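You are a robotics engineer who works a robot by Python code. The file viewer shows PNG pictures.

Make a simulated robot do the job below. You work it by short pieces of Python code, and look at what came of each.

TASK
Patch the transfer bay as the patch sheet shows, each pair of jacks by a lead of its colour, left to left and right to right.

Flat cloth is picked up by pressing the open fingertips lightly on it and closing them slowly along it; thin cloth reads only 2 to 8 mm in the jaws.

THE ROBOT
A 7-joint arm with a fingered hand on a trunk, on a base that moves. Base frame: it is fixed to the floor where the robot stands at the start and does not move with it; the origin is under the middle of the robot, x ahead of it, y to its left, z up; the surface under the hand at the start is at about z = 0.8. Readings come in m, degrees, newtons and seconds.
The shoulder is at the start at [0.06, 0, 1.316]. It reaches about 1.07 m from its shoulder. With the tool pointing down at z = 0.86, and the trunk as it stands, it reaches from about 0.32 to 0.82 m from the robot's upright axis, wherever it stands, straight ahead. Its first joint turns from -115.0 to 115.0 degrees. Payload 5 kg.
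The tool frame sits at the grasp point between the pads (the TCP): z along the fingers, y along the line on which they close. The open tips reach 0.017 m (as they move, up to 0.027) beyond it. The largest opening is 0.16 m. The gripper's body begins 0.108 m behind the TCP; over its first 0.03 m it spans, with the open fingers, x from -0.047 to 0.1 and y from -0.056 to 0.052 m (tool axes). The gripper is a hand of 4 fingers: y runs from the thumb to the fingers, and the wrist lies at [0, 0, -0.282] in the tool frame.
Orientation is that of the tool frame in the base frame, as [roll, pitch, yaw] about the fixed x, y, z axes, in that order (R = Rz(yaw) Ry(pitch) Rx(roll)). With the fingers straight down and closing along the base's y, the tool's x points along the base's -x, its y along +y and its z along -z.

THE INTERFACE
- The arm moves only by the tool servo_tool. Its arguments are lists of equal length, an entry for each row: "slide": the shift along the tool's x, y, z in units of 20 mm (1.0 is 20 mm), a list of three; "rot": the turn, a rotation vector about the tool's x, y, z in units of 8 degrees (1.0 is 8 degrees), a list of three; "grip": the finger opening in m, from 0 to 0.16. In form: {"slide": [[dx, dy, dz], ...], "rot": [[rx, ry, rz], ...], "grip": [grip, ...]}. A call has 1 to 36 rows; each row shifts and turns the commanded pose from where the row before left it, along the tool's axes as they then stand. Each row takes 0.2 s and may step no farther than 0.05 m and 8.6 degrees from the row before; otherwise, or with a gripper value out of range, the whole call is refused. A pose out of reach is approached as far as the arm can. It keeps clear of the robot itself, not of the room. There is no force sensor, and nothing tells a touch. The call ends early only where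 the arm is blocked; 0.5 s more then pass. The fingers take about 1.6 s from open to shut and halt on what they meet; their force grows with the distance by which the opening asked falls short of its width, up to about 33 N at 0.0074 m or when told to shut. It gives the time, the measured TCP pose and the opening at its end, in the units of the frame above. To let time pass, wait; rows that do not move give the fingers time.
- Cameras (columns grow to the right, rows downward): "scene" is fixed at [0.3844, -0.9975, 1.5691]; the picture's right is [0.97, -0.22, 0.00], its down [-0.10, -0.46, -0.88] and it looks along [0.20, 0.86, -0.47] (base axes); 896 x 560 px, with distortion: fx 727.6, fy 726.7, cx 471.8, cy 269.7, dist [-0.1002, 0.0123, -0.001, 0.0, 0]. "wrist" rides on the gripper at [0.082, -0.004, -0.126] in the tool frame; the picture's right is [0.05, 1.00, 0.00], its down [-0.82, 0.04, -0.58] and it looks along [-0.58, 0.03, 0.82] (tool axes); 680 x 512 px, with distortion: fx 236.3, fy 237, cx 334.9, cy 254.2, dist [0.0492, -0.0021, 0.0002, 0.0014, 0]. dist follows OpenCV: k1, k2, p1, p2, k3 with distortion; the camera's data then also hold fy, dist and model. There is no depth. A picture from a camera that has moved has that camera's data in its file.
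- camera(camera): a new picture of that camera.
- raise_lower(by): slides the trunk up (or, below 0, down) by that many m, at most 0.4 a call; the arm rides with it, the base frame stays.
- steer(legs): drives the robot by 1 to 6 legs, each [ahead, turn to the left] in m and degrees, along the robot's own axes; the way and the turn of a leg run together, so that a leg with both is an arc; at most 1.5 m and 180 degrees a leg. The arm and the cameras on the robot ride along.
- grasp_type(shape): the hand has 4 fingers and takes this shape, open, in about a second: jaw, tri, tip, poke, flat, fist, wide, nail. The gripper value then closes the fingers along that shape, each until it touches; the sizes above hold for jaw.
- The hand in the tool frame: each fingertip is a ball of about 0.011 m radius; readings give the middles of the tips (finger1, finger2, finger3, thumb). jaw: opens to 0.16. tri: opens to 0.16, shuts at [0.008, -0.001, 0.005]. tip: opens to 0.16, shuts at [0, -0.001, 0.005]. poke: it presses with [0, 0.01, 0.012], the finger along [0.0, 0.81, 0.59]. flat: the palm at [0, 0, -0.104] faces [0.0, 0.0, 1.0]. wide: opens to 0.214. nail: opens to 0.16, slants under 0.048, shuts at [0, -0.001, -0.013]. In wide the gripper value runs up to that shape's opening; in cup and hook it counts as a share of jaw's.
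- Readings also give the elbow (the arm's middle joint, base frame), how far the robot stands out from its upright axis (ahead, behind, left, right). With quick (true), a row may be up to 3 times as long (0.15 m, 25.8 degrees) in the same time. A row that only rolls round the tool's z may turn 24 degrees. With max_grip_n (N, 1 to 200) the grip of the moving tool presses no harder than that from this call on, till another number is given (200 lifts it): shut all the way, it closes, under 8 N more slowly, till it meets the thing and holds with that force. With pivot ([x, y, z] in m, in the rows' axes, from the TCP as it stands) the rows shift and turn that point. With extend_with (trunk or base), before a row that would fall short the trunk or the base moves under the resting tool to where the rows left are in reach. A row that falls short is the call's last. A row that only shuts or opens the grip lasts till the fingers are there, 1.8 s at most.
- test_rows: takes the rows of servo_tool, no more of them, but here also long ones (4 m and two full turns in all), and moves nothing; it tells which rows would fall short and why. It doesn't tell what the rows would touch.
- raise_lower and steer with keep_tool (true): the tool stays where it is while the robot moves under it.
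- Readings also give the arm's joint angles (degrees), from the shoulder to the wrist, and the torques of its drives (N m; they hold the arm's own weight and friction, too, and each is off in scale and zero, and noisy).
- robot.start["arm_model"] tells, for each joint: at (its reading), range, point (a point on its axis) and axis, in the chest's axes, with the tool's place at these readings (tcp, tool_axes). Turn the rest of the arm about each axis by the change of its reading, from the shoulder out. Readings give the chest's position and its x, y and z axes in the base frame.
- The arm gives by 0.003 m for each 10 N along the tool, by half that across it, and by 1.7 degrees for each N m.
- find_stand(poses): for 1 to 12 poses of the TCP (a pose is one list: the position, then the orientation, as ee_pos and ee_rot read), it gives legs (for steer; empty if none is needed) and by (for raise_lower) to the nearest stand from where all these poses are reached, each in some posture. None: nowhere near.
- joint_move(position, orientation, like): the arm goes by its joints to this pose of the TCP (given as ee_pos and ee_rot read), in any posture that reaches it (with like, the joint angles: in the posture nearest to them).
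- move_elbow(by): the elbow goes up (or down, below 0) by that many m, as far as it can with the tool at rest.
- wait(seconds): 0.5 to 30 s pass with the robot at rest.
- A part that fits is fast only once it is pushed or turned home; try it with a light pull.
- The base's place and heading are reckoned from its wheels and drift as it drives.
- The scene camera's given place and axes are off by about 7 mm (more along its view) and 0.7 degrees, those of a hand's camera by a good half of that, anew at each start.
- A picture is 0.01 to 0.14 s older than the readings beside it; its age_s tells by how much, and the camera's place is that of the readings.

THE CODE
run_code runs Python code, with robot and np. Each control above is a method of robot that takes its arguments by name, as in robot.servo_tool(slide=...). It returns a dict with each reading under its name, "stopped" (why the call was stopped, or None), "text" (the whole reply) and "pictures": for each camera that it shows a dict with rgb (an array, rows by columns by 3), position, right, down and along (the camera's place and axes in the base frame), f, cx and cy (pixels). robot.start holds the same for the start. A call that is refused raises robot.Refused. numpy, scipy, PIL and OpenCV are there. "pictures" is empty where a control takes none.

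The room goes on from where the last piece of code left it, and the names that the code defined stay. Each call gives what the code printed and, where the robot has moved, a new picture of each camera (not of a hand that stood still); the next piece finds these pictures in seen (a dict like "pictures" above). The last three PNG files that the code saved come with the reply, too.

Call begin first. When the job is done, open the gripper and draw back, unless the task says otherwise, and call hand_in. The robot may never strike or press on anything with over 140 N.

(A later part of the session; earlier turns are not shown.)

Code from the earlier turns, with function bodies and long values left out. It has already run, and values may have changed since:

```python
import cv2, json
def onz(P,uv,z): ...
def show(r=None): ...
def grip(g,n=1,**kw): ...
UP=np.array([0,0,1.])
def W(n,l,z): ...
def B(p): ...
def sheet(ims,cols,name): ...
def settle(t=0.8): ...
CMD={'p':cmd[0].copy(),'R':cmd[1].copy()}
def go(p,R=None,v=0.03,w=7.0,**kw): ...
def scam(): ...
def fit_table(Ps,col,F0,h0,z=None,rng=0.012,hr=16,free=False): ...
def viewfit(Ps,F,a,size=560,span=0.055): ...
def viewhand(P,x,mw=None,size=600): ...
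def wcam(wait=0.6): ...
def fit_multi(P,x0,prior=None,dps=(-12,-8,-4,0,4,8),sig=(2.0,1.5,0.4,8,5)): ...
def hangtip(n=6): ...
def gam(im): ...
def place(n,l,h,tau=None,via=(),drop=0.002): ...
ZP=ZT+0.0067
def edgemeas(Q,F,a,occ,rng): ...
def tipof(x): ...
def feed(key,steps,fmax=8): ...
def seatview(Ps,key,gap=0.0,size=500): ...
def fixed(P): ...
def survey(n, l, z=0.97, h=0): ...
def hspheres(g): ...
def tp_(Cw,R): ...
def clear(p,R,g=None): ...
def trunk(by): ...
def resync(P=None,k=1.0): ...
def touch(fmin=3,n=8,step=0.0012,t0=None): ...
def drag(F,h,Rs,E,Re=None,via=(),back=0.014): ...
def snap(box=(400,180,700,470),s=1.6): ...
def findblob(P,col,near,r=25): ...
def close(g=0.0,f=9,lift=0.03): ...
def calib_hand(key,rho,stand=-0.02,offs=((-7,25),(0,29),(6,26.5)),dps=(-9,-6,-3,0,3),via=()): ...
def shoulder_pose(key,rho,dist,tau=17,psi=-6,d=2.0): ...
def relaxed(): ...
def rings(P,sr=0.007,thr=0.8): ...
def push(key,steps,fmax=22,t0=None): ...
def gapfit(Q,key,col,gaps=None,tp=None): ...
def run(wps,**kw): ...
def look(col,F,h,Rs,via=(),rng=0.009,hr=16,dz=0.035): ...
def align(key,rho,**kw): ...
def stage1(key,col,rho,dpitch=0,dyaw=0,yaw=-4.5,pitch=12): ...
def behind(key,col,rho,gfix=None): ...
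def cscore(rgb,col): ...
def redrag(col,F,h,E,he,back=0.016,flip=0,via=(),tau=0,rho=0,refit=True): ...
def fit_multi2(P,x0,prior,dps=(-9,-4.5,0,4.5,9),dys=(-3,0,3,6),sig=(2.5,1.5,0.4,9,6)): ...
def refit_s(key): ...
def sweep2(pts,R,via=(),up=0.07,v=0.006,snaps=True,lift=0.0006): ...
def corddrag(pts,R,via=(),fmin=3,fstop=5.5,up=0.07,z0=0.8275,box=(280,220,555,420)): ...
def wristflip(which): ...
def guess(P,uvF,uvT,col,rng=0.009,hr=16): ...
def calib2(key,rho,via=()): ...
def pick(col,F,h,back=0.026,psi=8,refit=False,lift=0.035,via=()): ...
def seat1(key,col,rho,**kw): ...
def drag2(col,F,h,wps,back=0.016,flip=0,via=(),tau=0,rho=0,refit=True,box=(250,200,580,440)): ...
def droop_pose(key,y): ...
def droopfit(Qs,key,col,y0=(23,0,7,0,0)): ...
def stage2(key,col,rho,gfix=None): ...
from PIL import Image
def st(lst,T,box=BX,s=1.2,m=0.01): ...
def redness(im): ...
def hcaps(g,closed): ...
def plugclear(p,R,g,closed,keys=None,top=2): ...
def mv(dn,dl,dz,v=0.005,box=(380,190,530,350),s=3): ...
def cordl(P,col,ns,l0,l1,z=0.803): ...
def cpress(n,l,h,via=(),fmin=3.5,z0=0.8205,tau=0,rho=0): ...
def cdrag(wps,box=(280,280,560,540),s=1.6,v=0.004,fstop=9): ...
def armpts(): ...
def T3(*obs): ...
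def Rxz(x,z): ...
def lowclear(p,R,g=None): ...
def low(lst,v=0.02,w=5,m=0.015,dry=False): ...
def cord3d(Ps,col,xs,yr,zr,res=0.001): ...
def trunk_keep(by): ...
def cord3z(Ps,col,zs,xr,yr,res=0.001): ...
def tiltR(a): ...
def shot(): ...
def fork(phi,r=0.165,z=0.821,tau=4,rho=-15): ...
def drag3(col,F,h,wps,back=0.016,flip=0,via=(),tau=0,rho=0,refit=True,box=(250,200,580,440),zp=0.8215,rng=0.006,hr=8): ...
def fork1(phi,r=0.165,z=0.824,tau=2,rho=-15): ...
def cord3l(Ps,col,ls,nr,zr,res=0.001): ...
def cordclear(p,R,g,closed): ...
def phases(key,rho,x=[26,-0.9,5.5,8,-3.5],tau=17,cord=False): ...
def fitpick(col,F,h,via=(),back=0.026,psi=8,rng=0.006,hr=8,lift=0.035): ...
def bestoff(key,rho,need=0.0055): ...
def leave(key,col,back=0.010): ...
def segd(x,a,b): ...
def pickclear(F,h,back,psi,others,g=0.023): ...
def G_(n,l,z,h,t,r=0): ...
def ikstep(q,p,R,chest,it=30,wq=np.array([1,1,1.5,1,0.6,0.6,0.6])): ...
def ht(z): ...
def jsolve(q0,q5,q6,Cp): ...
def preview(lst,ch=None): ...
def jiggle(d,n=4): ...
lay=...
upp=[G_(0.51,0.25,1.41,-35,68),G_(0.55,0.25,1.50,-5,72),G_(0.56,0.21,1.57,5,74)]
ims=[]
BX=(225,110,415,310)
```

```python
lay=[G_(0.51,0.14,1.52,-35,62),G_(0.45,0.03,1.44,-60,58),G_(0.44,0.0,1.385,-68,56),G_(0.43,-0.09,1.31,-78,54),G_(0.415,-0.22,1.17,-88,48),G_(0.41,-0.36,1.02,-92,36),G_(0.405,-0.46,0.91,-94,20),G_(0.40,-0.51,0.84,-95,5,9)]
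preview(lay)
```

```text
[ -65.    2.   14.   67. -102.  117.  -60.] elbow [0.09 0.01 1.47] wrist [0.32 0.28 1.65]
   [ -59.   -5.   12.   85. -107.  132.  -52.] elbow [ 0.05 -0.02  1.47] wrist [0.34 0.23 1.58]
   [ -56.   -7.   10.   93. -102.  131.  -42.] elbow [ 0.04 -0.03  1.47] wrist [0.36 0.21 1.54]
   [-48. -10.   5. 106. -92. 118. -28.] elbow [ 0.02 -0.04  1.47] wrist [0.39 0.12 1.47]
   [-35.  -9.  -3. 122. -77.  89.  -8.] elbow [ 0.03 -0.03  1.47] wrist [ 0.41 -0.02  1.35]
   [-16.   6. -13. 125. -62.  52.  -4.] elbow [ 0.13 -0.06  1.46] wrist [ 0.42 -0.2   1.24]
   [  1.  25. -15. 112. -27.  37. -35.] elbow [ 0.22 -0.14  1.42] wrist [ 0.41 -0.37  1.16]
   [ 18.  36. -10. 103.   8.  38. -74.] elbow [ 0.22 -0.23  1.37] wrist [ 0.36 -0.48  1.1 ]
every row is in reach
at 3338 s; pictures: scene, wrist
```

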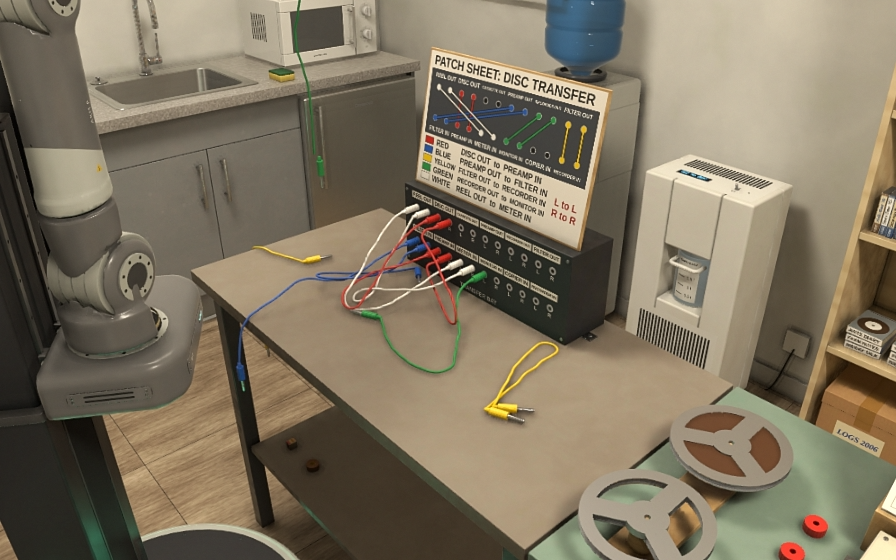

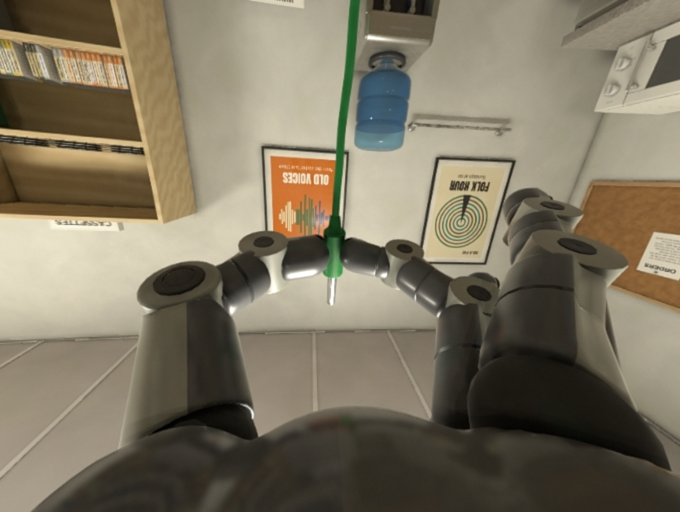

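```python
ims=[];BX=(260,150,560,430)
st(lay[:2],6,BX,1.5);settle(1.0)
for i in range(3): ims.append(snap(BX,1.5))
sheet(ims,4,'v.png');show()
```

```text
w 0.0037 [0.45 0.03 1.44]
t 3348.5 p [0.3859, 0.251, 1.4349] [-179.4, 57.9, 149.6] g 0.0037 q [-54.0, -3.8, 16.6, 82.7, -108.0, 134.0, -53.2]
at 3349 s; pictures: scene, wrist, v.png
```

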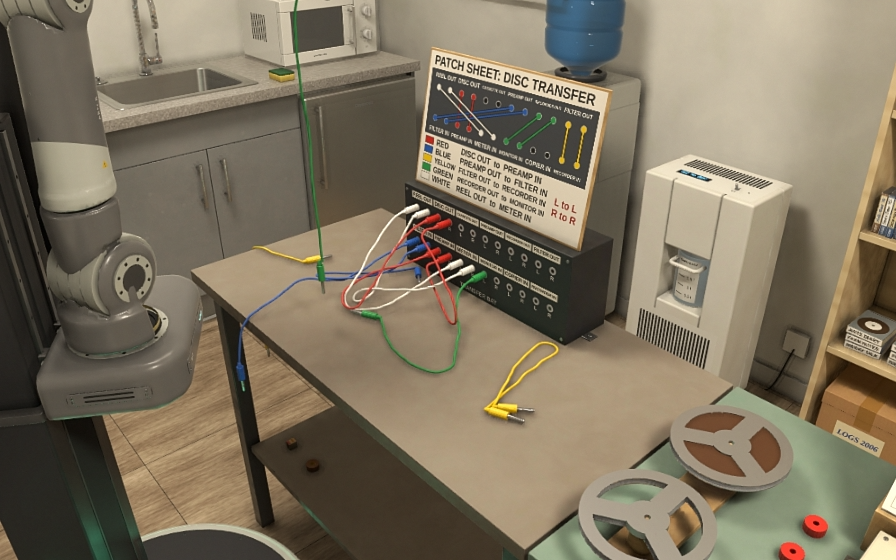

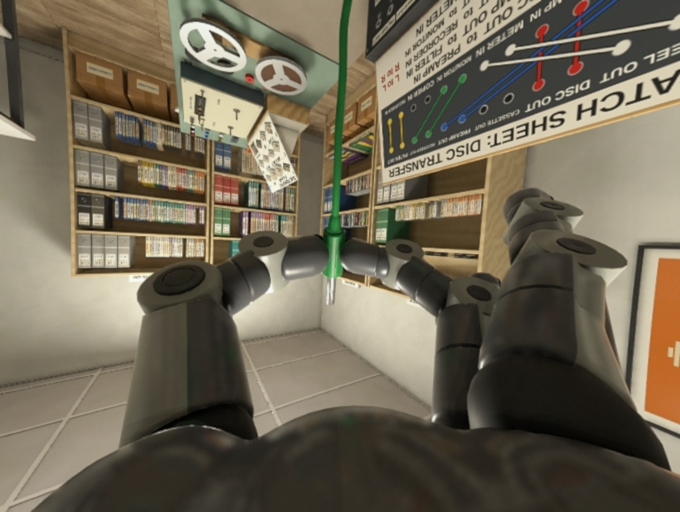

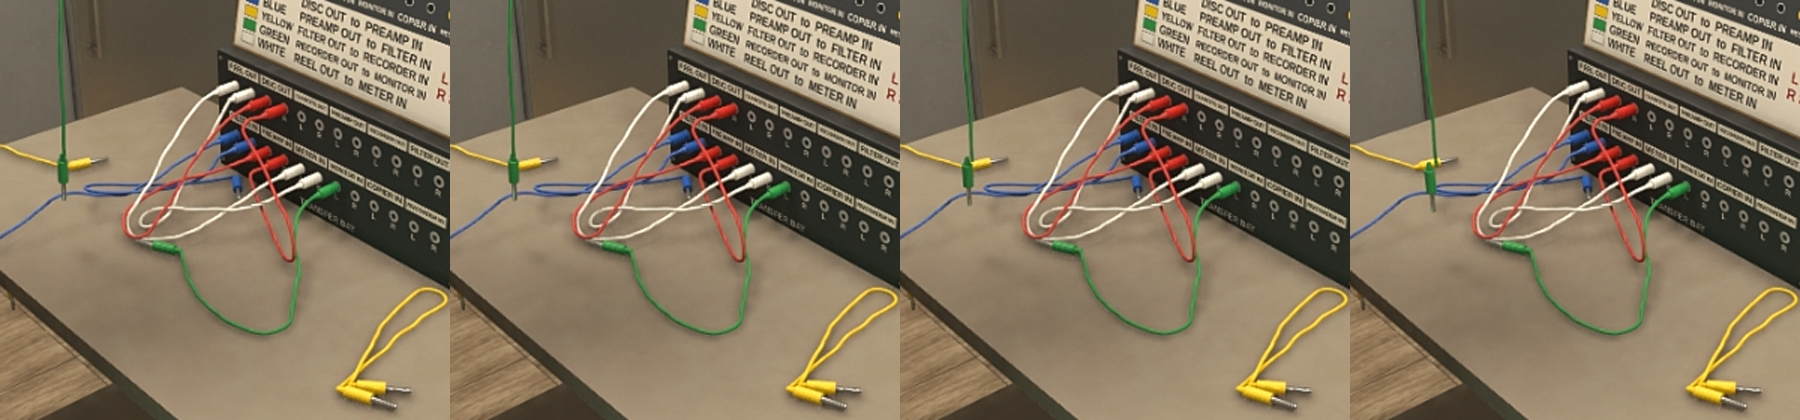

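```python
ims=[];BX=(270,220,580,500)
st(lay[2:4],4,BX,1.4);st(lay[4:5],3,BX,1.4);st(lay[5:6],3,BX,1.4);st(lay[6:],4,BX,1.4,m=0.004)
sheet(ims,4,'v.png');show()
```

```text
w 0.0037 [ 0.43 -0.09  1.31]
w 0.0037 [ 0.415 -0.22   1.17 ]
w 0.0035 [ 0.41 -0.36  1.02]
w 0.0038 [ 0.4  -0.51  0.84]
t 3369.2 p [0.5963, -0.2441, 0.8319] [171.3, 5.3, 113.4] g 0.0038 q [23.8, 34.8, -2.6, 103.9, -0.5, 37.2, -66.6]
at 3369 s; pictures: scene, wrist, v.png
```

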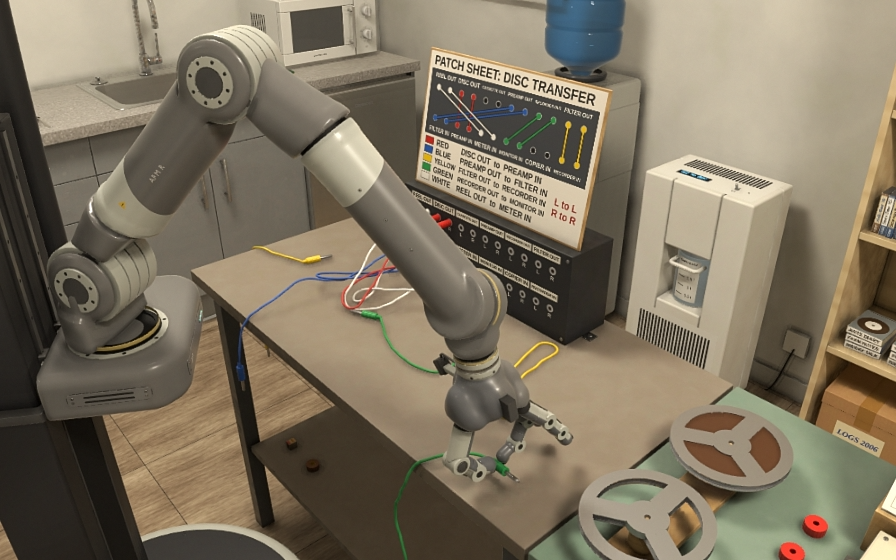

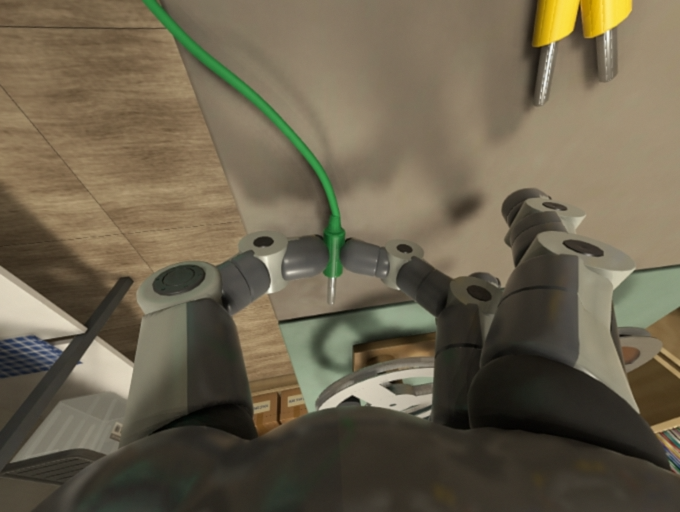

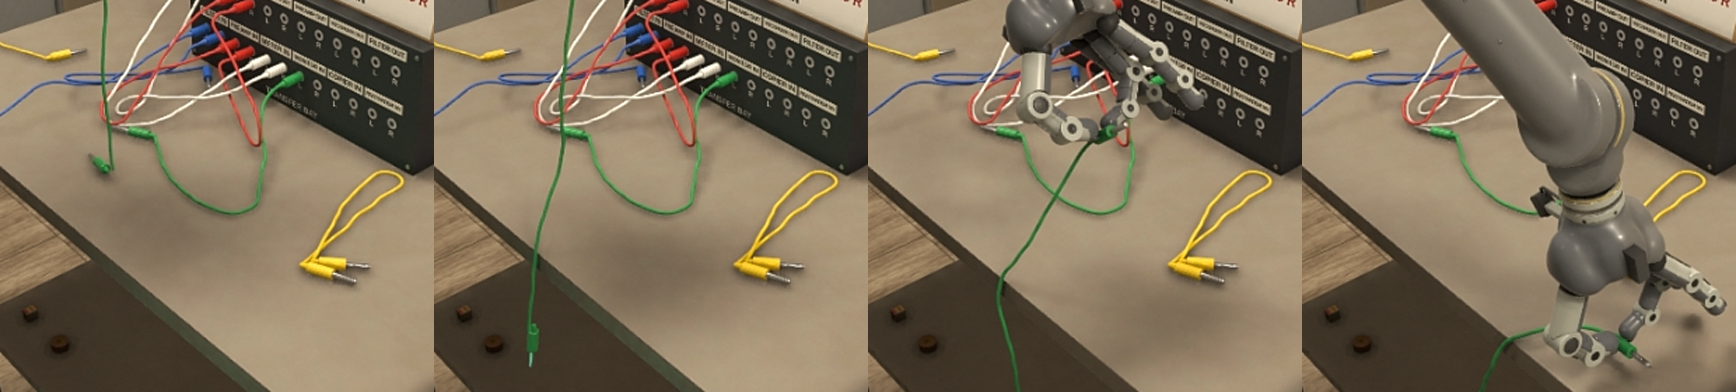

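```python
P=wcam(0);x,info,mw=fit_multi(P,np.array([20,-0.8,6.2,6,-2.]),dps=(-4,0,4));print(x.round(1),info)
upp=[G_(0.37,-0.47,0.95,-80,38),G_(0.32,-0.47,1.10,-60,58),G_(0.31,-0.48,1.30,-55,66),G_(0.32,-0.48,1.45,-55,66),G_(0.45,-0.40,1.46,-42,64),G_(0.60,-0.31,1.44,-28,64)]
preview(upp);Image.fromarray(gam(viewhand(P,x,mw,450))).save('v.png')
```

```text
cands [(47.0, 18.6, 1.7), (39.4, 19.0, 5.3), (27.4, 19.1, 6.5)]
[18.6 -0.8  6.5  1.7  0.3] {0: (3.0, 0.07), 1: (6.0, 0.01), 2: (15.9, 0.2), 3: (11.0, 0.23), 4: (4.0, 0.41), 5: (5.7, -0.35)}
   [  0.  14. -15. 129. -78.  22.   7.] elbow [ 0.16 -0.1   1.45] wrist [ 0.34 -0.31  1.16]
   [   5.  -12.  -21.  142. -148.   13.   51.] elbow [ 0.01 -0.02  1.47] wrist [ 0.21 -0.27  1.24]
   [  45.  -24.    7.  125. -126.  -21.   45.] elbow [0.03 0.09 1.45] wrist [ 0.17 -0.28  1.41]
   [  51.  -22.   11.  102. -142.  -42.   77.] elbow [0.04 0.08 1.46] wrist [ 0.18 -0.28  1.56]
   [  43.  -19.   19.   96. -147.  -45.   85.] elbow [0.04 0.06 1.46] wrist [ 0.27 -0.24  1.58]
   [  32.   -9.   30.   91. -160.  -39.   94.] elbow [0.06 0.   1.47] wrist [ 0.39 -0.2   1.56]
every row is in reach
at 3369 s; pictures: scene, wrist, v.png
```

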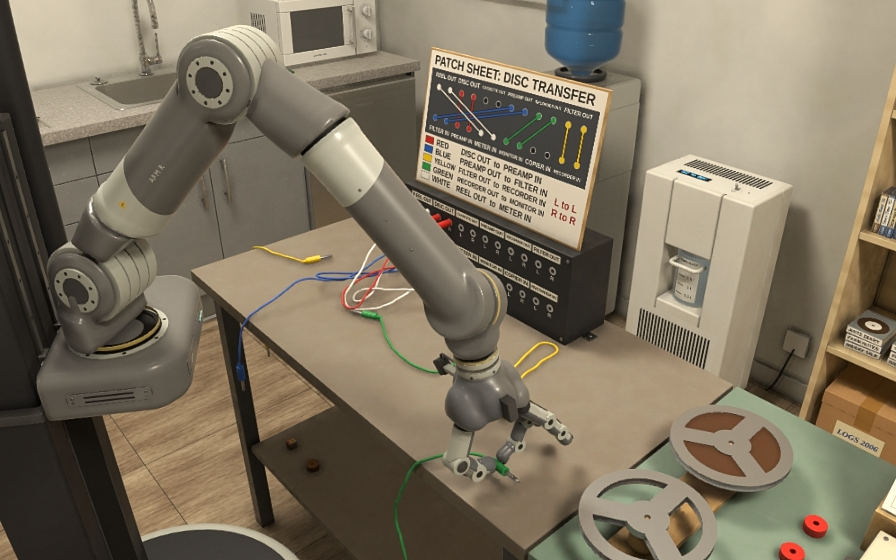

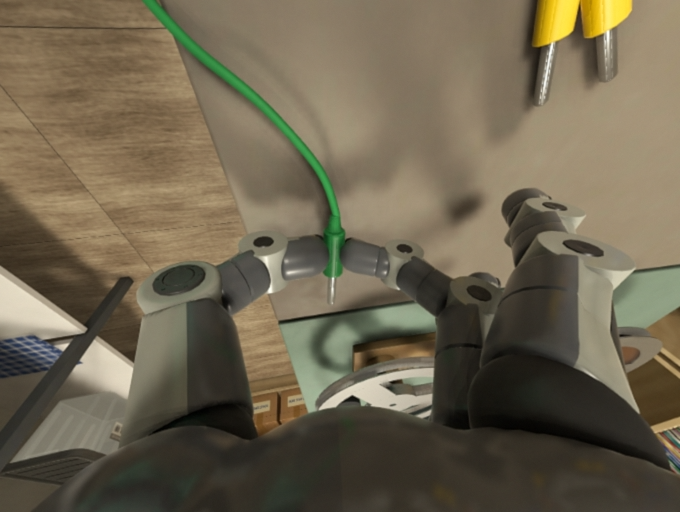

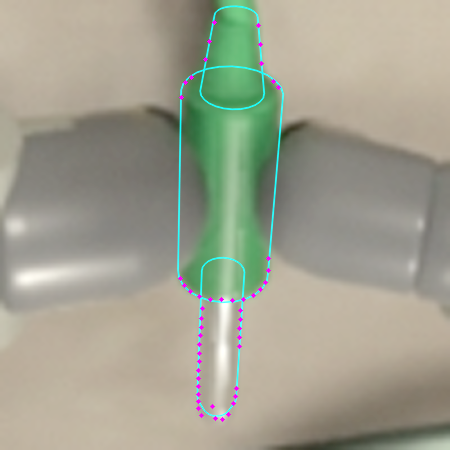

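```python
upp=[G_(0.37,-0.48,0.94,-100,32),G_(0.32,-0.47,1.10,-115,52),G_(0.32,-0.45,1.30,-115,60),G_(0.325,-0.43,1.45,-112,60),G_(0.44,-0.27,1.46,-85,58),G_(0.47,-0.08,1.46,-72,58),G_(0.475,0.05,1.44,-62,58)]
lay=[G_(0.475,0.03,1.385,-66,58),G_(0.47,-0.07,1.345,-76,56),G_(0.465,-0.18,1.28,-84,52),G_(0.46,-0.30,1.17,-88,46),G_(0.455,-0.41,1.04,-90,36),G_(0.45,-0.49,0.92,-92,20),G_(0.445,-0.525,0.84,-95,5,9)]
preview(upp+lay)
```

```text
[  3.  20. -11. 118. -56.  38.  -5.] elbow [ 0.19 -0.13  1.43] wrist [ 0.4  -0.34  1.17]
   [ -5.   8. -11. 117. -80.  72.   4.] elbow [ 0.13 -0.07  1.46] wrist [ 0.41 -0.28  1.27]
   [ -9.  -2.  -9. 102. -91.  97. -22.] elbow [ 0.08 -0.05  1.47] wrist [ 0.42 -0.24  1.43]
   [-11.  -2.  -8.  81. -96. 111. -48.] elbow [ 0.08 -0.04  1.47] wrist [ 0.41 -0.21  1.58]
   [-27.  -6.   0.  83. -94. 111. -52.] elbow [ 0.05 -0.03  1.47] wrist [ 0.42 -0.04  1.6 ]
   [ -44.   -4.   10.   80. -106.  129.  -55.] elbow [ 0.06 -0.02  1.47] wrist [0.4  0.14 1.6 ]
   [ -56.    1.   15.   78. -112.  137.  -54.] elbow [ 0.09 -0.    1.47] wrist [0.37 0.25 1.58]
   [ -54.   -1.   15.   88. -105.  131.  -42.] elbow [ 0.08 -0.01  1.47] wrist [0.38 0.24 1.53]
   [-45.  -4.  10.  96. -96. 121. -34.] elbow [ 0.06 -0.02  1.47] wrist [0.42 0.15 1.5 ]
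   [-34.  -6.   4. 105. -84. 104. -24.] elbow [ 0.05 -0.03  1.47] wrist [0.44 0.03 1.45]
   [-21.  -1.  -2. 114. -72.  78. -14.] elbow [ 0.08 -0.04  1.47] wrist [ 0.45 -0.11  1.36]
   [ -8.  12.  -8. 114. -58.  52. -13.] elbow [ 0.16 -0.08  1.45] wrist [ 0.46 -0.25  1.26]
   [  6.  29.  -8. 102. -29.  43. -39.] elbow [ 0.23 -0.17  1.4 ] wrist [ 0.45 -0.4   1.17]
   [ 20.  40.  -5.  94.   0.  42. -67.] elbow [ 0.23 -0.24  1.35] wrist [ 0.41 -0.5   1.1 ]
every row is in reach
at 3369 s; pictures: scene, wrist
```

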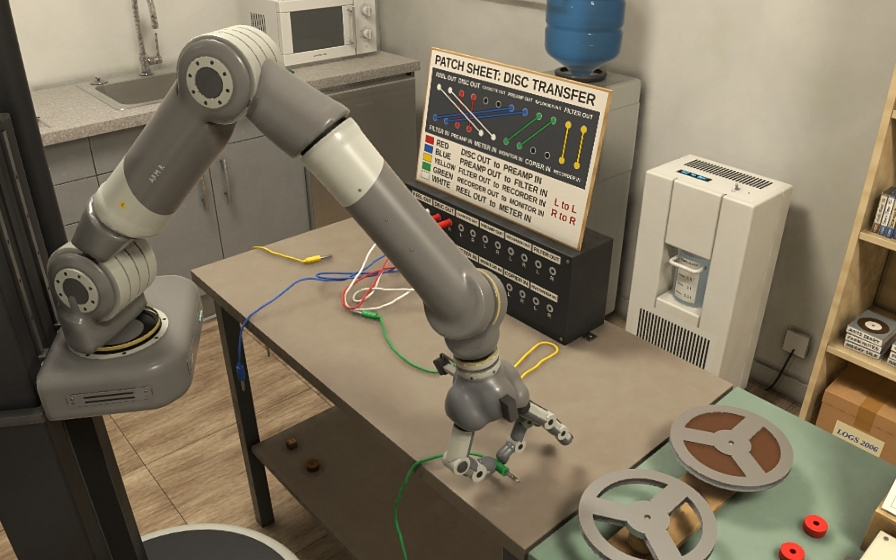

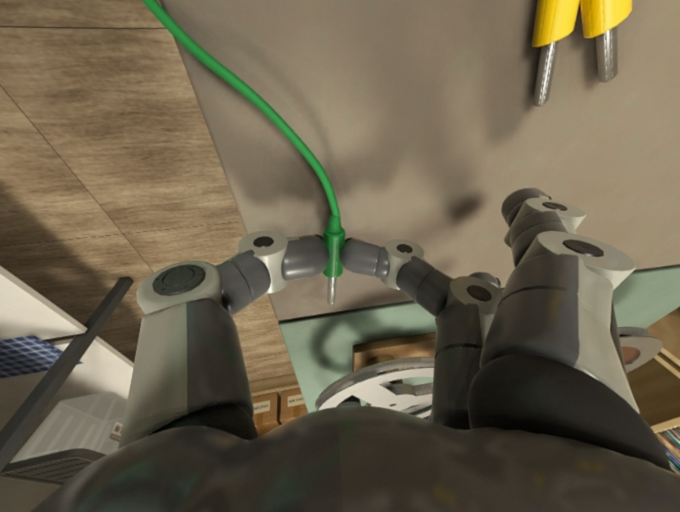

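```python
upp=[G_(0.36,-0.48,0.94,-100,32),G_(0.295,-0.47,1.10,-115,52),G_(0.29,-0.45,1.30,-115,60),G_(0.29,-0.43,1.45,-115,60)]+upp[4:]
ims=[];BX=(240,130,560,530)
st(upp[:2],4.5,BX,1.2);st(upp[2:4],5,BX,1.2);st(upp[4:],9,BX,1.2)
sheet(ims,4,'v.png');show()
```

```text
w 0.0038 [ 0.295 -0.47   1.1  ]
w 0.0039 [ 0.29 -0.43  1.45]
w 0.0039 [0.475 0.05  1.44 ]
t 3390.3 p [0.3978, 0.2798, 1.4344] [-179.2, 57.9, 148.1] g 0.0039 q [-78.7, 2.2, -7.5, 76.4, -111.9, 138.0, -55.4]
at 3391 s; pictures: scene, wrist, v.png
```

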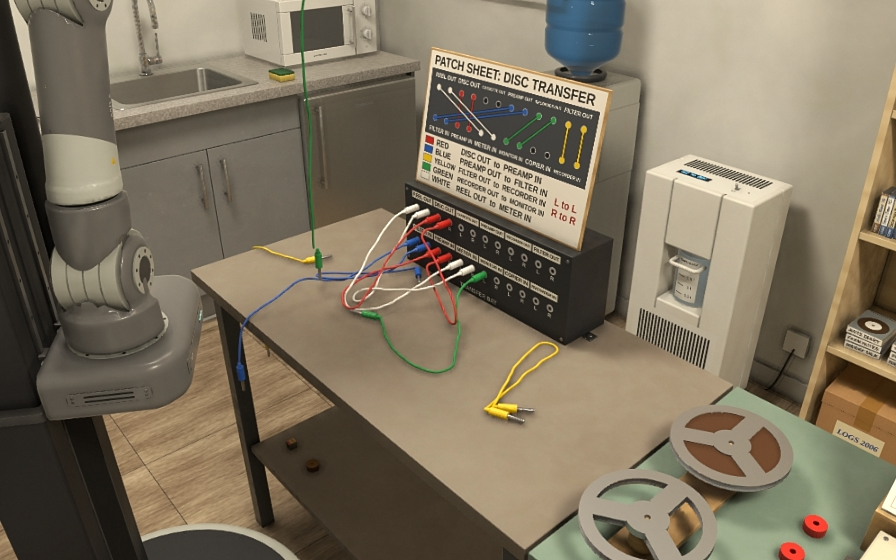

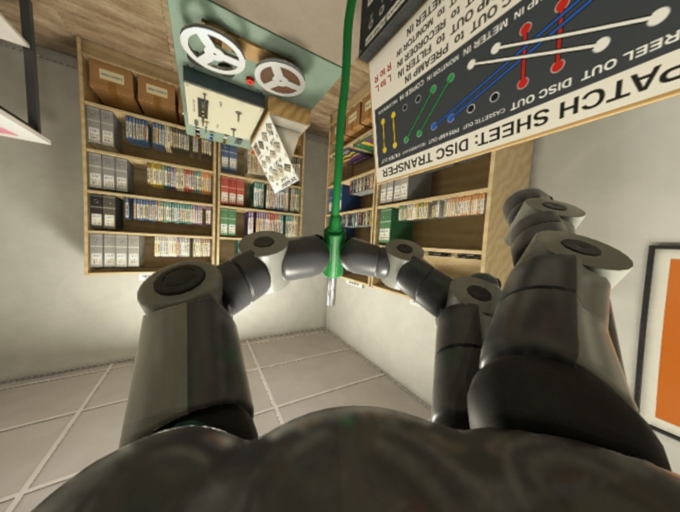

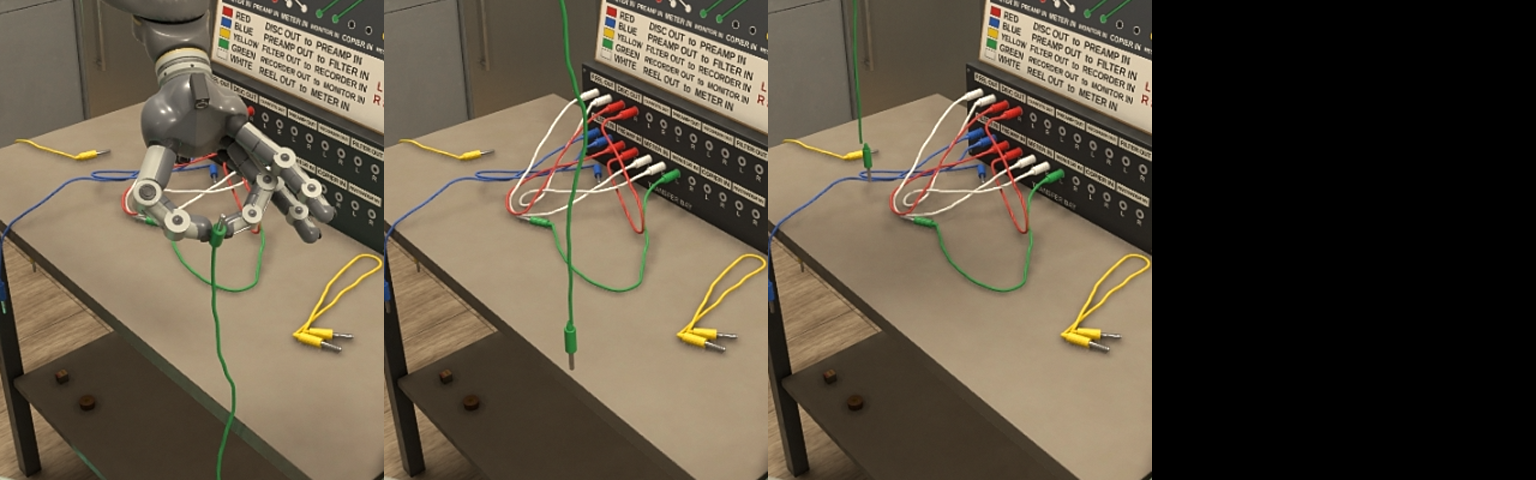

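```python
lay=[G_(0.48,0.04,1.385,-66,58),G_(0.48,-0.08,1.35,-76,56),G_(0.478,-0.18,1.29,-84,52),G_(0.472,-0.30,1.18,-88,46),G_(0.462,-0.41,1.04,-90,36),G_(0.452,-0.49,0.92,-92,20),G_(0.445,-0.53,0.84,-95,5,9)]
ims=[];BX=(270,230,560,470)
st(lay[:2],4,BX,2);st(lay[2:3],2.5,BX,2)
sheet(ims,3,'v.png');show()
```

```text
w 0.0039 [ 0.48 -0.08  1.35]
w 0.0039 [ 0.478 -0.18   1.29 ]
t 3401.1 p [0.5087, 0.0766, 1.2841] [-179.2, 52.3, 126.2] g 0.0039 q [-60.9, -3.6, -20.8, 101.1, -88.0, 108.4, -26.1]
at 3401 s; pictures: scene, wrist, v.png
```

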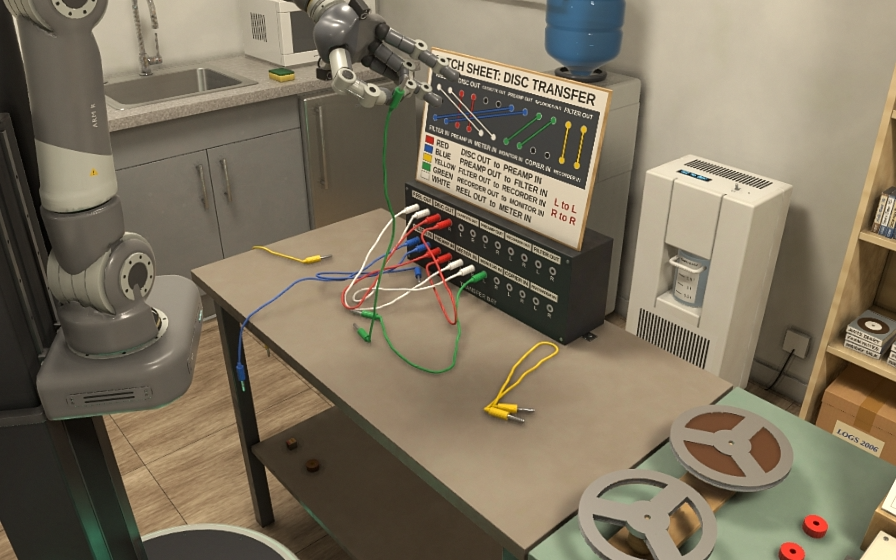

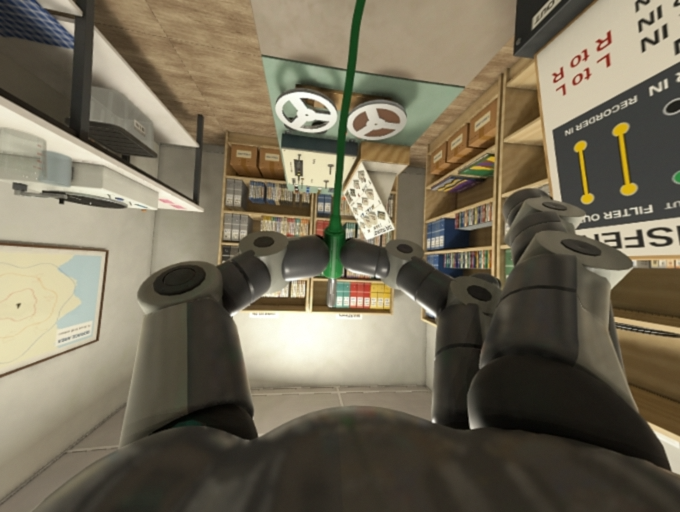

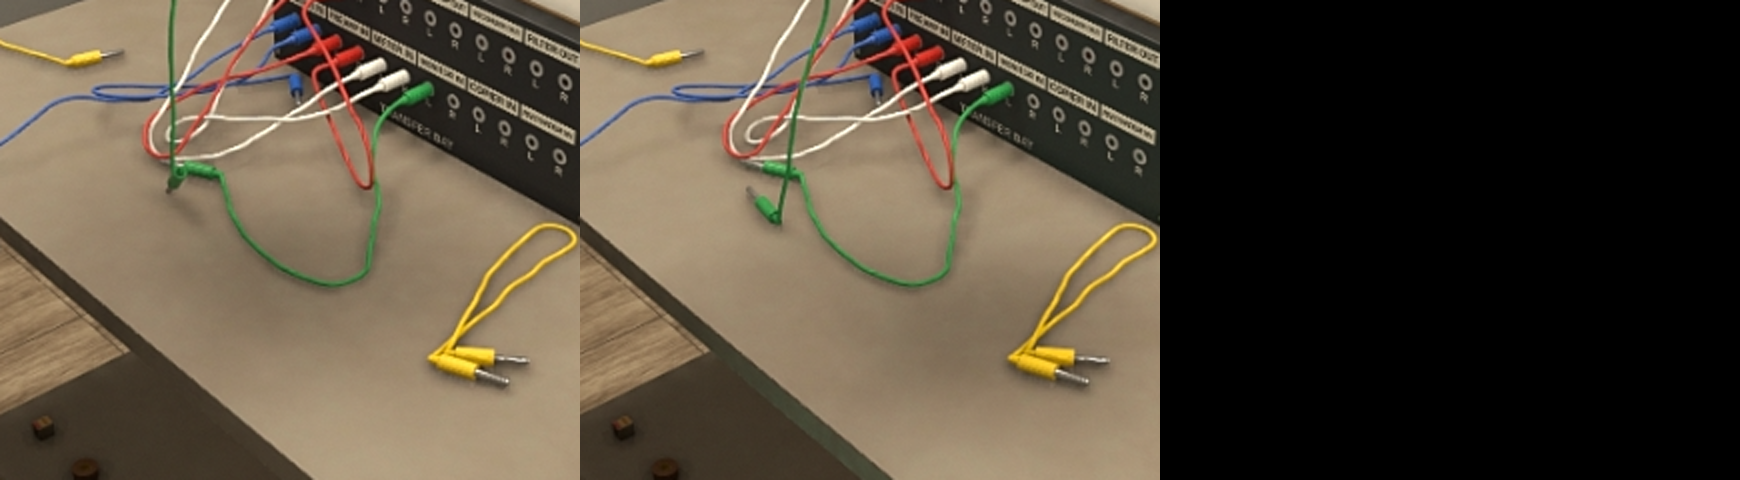

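```python
ims=[];BX=(290,250,560,480)
st([G_(0.465,-0.25,1.24,-86,50)],2,BX,2.2);st([G_(0.455,-0.31,1.19,-88,46)],2,BX,2.2)
sheet(ims,3,'v.png');show()
```

```text
w 0.0039 [ 0.465 -0.25   1.24 ]
w 0.0039 [ 0.455 -0.31   1.19 ]
t 3406.3 p [0.5511, -0.049, 1.185] [-179.5, 46.2, 121.6] g 0.0039 q [-50.8, -3.0, -31.6, 111.6, -74.3, 81.7, -17.2]
at 3406 s; pictures: scene, wrist, v.png
```

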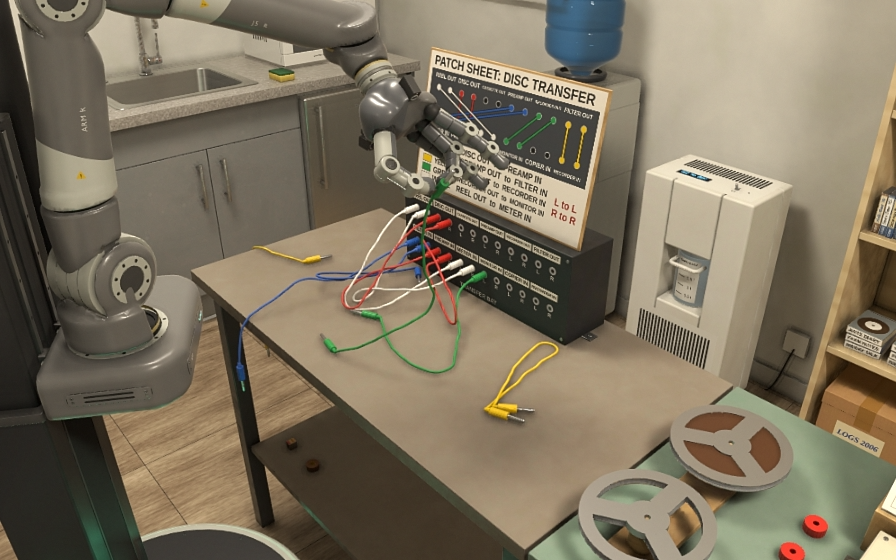

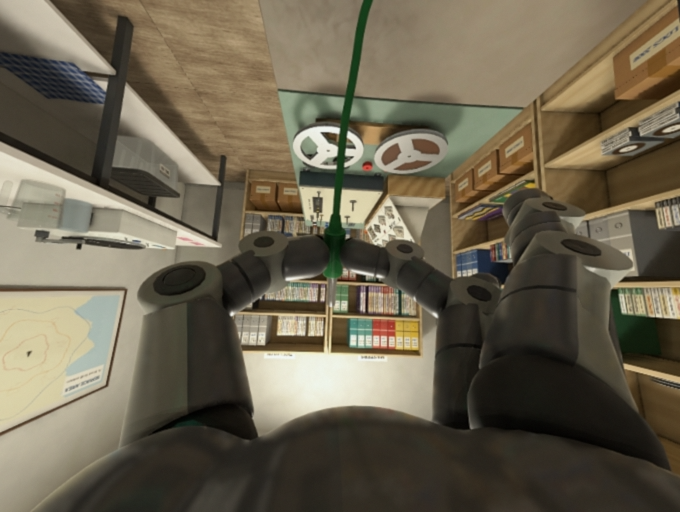

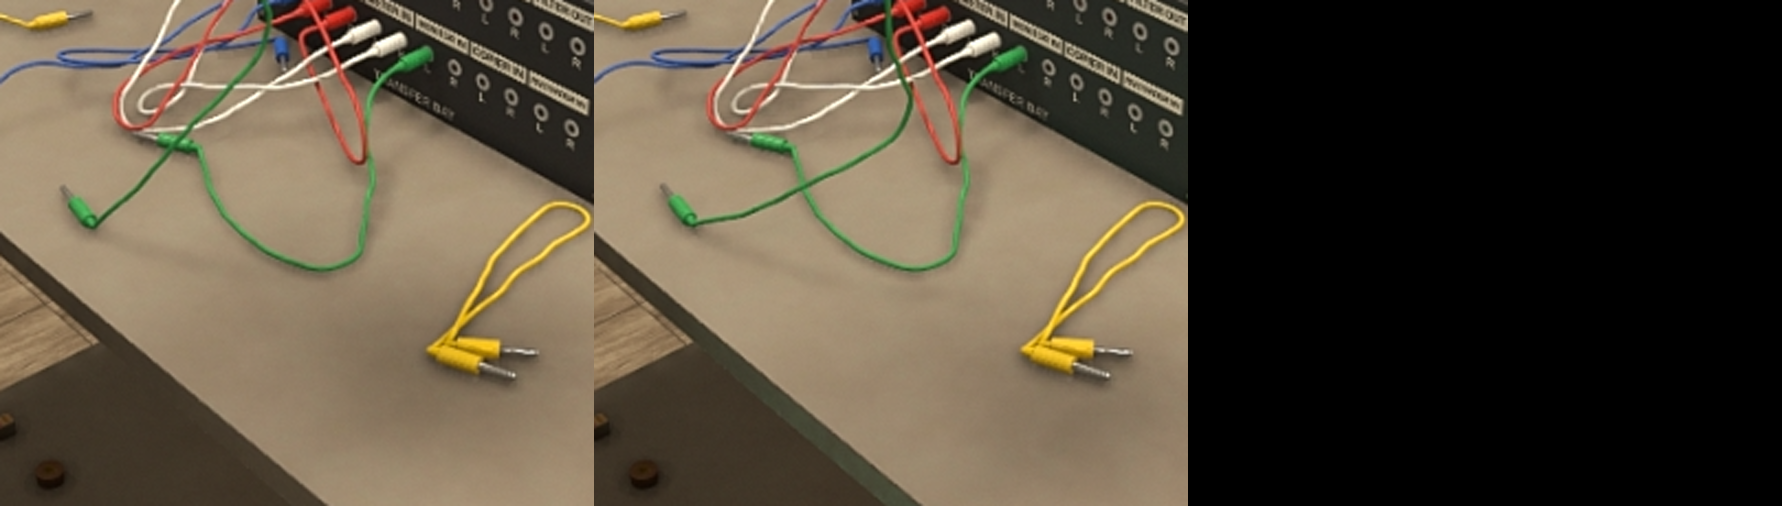

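```python
ims=[];BX=(290,260,590,500)
def greenblob(box,S=None):
    S=S or scam();sc=cscore(S['rgb'],'green')[box[1]:box[3],box[0]:box[2]];m=cv2.blur(np.clip(sc,0,1).astype(np.float32),(7,7));y,x=np.unravel_index(np.argmax(m),m.shape)
    return B(onz(S,(x+box[0],y+box[1]),ZP)[0]).round(3),round(float(m.max()),2)
for u in (G_(0.475,-0.39,1.15,-86,45),G_(0.485,-0.455,1.08,-82,38),G_(0.495,-0.50,1.0,-76,28)):
    st([u],2.2,BX,2);b=greenblob((300,328,400,400));print(b)
    if b[0][0]<0.375: print('near edge');break
sheet(ims,3,'v.png');show()
```

```text
w 0.0039 [ 0.475 -0.39   1.15 ]
(array([ 0.48 , -0.078,  0.807]), 0.91)
w 0.0037 [ 0.485 -0.455  1.08 ]
(array([ 0.483, -0.08 ,  0.807]), 0.91)
w 0.0037 [ 0.495 -0.5    1.   ]
(array([ 0.477, -0.085,  0.807]), 0.91)
t 3415.0 p [0.6784, -0.1926, 0.99] [-179.5, 28.2, 133.6] g 0.0037 q [-11.0, 24.7, -26.3, 100.8, -20.1, 39.5, -57.5]
at 3415 s; pictures: scene, wrist, v.png
```

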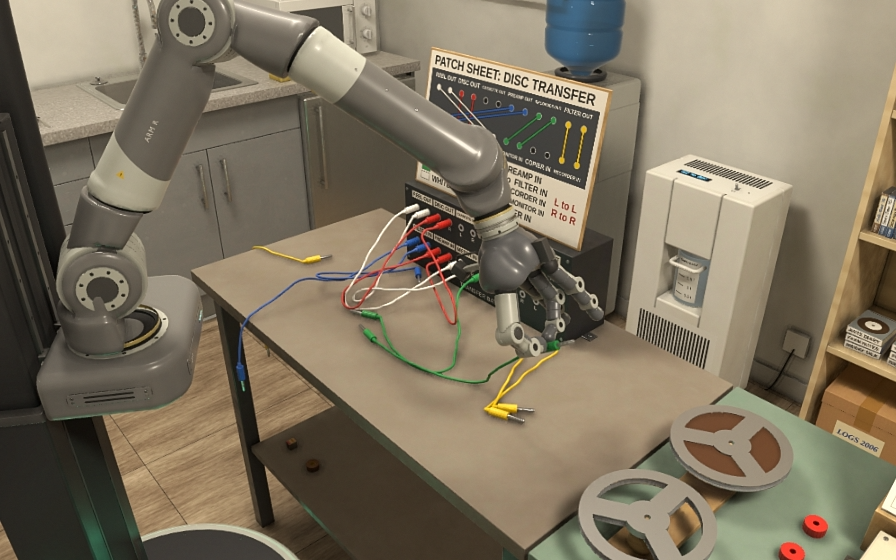

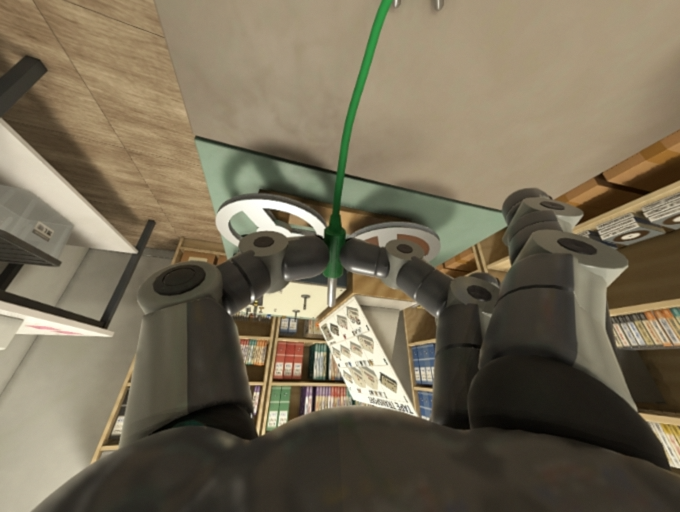

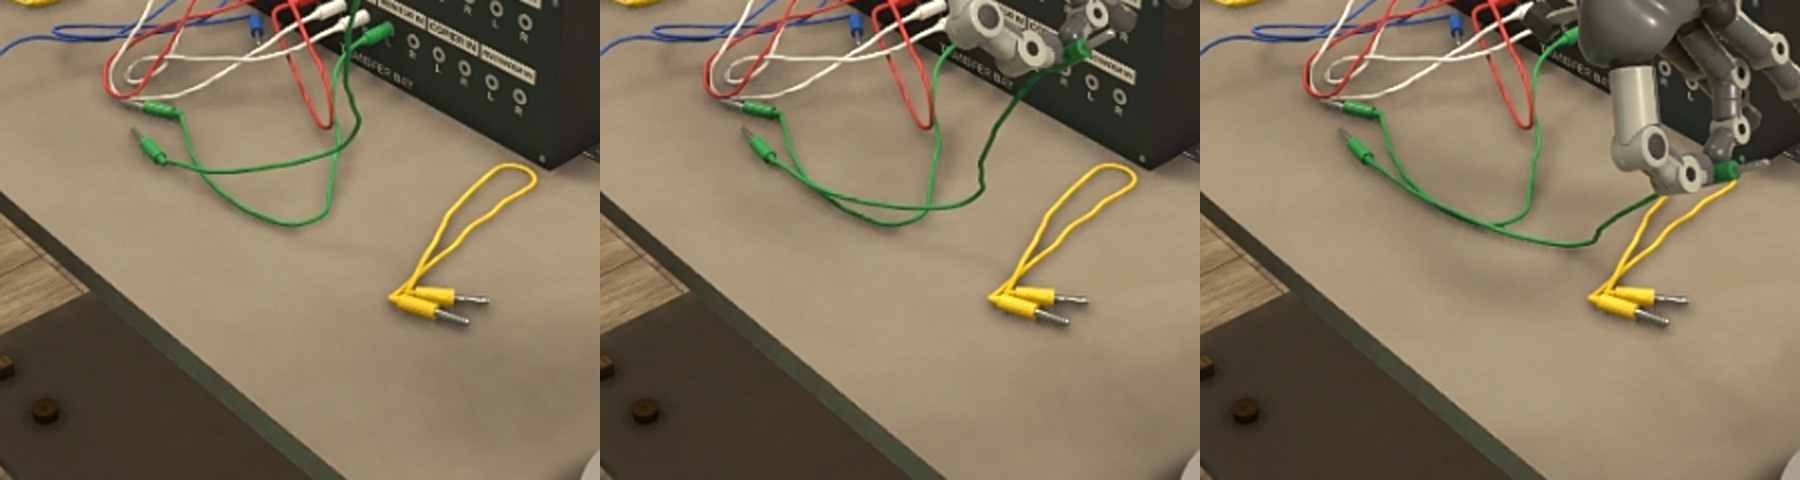

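```python
ims=[];BX=(300,270,600,510)
for u in (G_(0.465,-0.52,0.93,-70,18,3),G_(0.46,-0.53,0.875,-66,10,6),G_(0.46,-0.535,0.835,-64,5,9)):
    st([u],2.2,BX,2,m=0.004);b=greenblob((300,326,400,400));print(b)
    if b[0][0]<0.39: print('near edge');break
sheet(ims,3,'v.png');show()
```

```text
w 0.0037 [ 0.465 -0.52   0.93 ]
(array([ 0.459, -0.078,  0.807]), 0.92)
w 0.0037 [ 0.46  -0.53   0.875]
(array([ 0.458, -0.072,  0.807]), 0.92)
w 0.0037 [ 0.46  -0.535  0.835]
(array([ 0.458, -0.072,  0.807]), 0.92)
t 3422.9 p [0.6616, -0.235, 0.8271] [171.3, 5.2, 144.7] g 0.0037 q [24.0, 43.1, -1.0, 88.9, -0.4, 48.9, -101.4]
at 3423 s; pictures: scene, wrist, v.png
```

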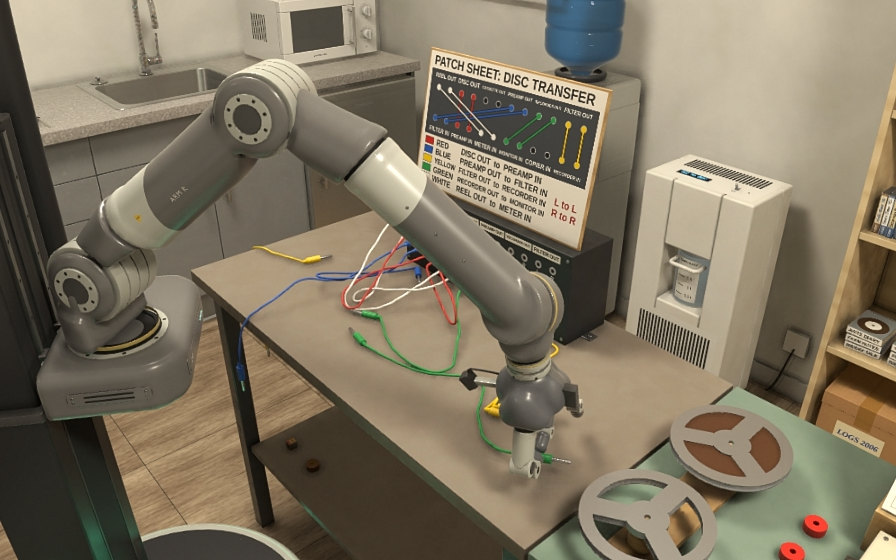

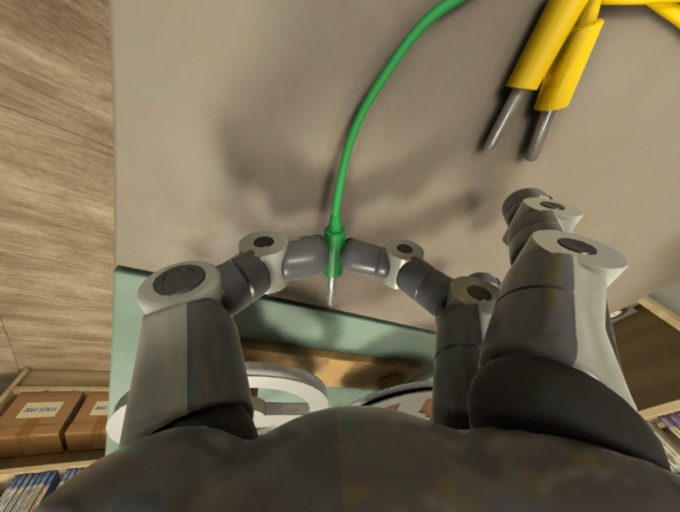

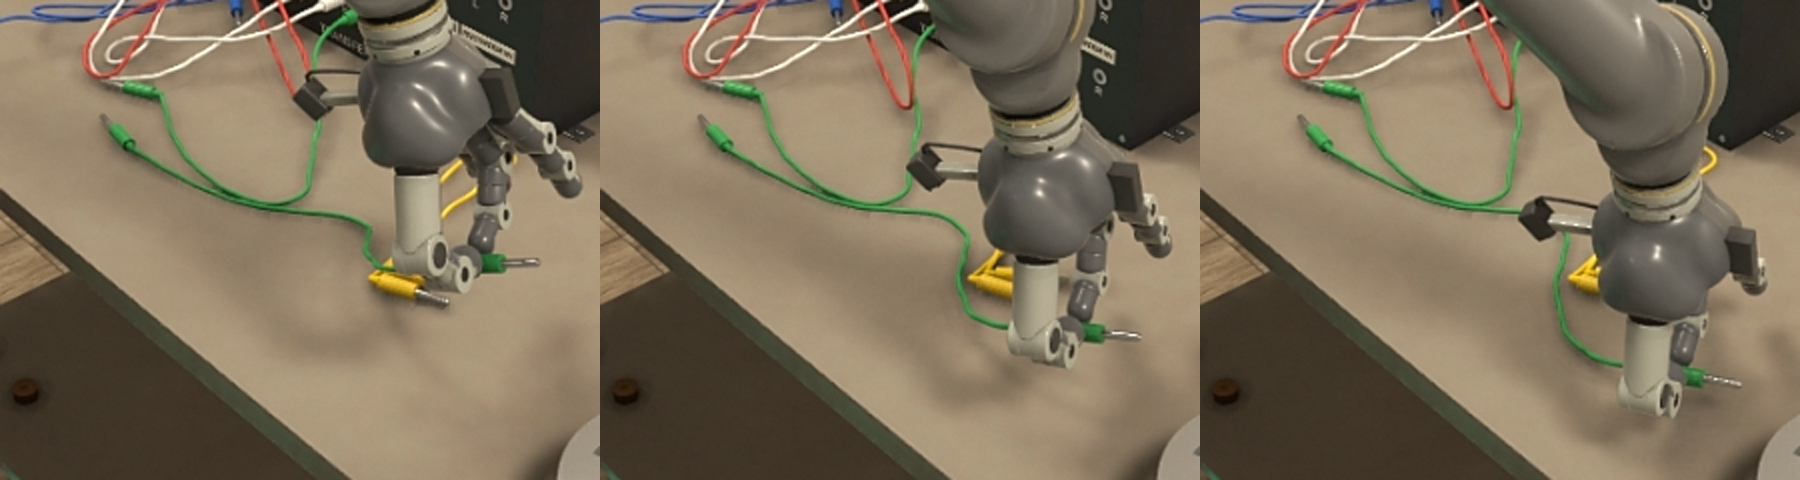

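```python
P=wcam();resync(P,0.9)
go(*G_(0.46,-0.535,0.822,-64,4,9),v=0.003);grip(0.02,max_grip_n=200);settle(0.8);P=wcam(0);ims=[P['rgb']]
go(CMD['p']+UP*0.02,v=0.004);go(CMD['p']+UP*0.045,v=0.01);P=wcam(0.8)
F,h,c,a=fit_table([P],'green',W(0.47,-0.55,ZP),-64,rng=0.03,hr=40);print(B(F),h,c)
sheet(ims,1,'o.png');sheet(viewfit([P],F,a,450),1,'v.png');show()
```

```text
[ 0.4643 -0.56    0.8072] -74.66261871168169 -1.3659120160093299
t 3430.9 p [0.6669, -0.2341, 0.8739] [171.8, 4.1, 144.8] g 0.0202 q [22.4, 40.4, -2.7, 85.8, -3.0, 57.0, -102.2]
at 3431 s; pictures: scene, wrist, o.png, v.png
```

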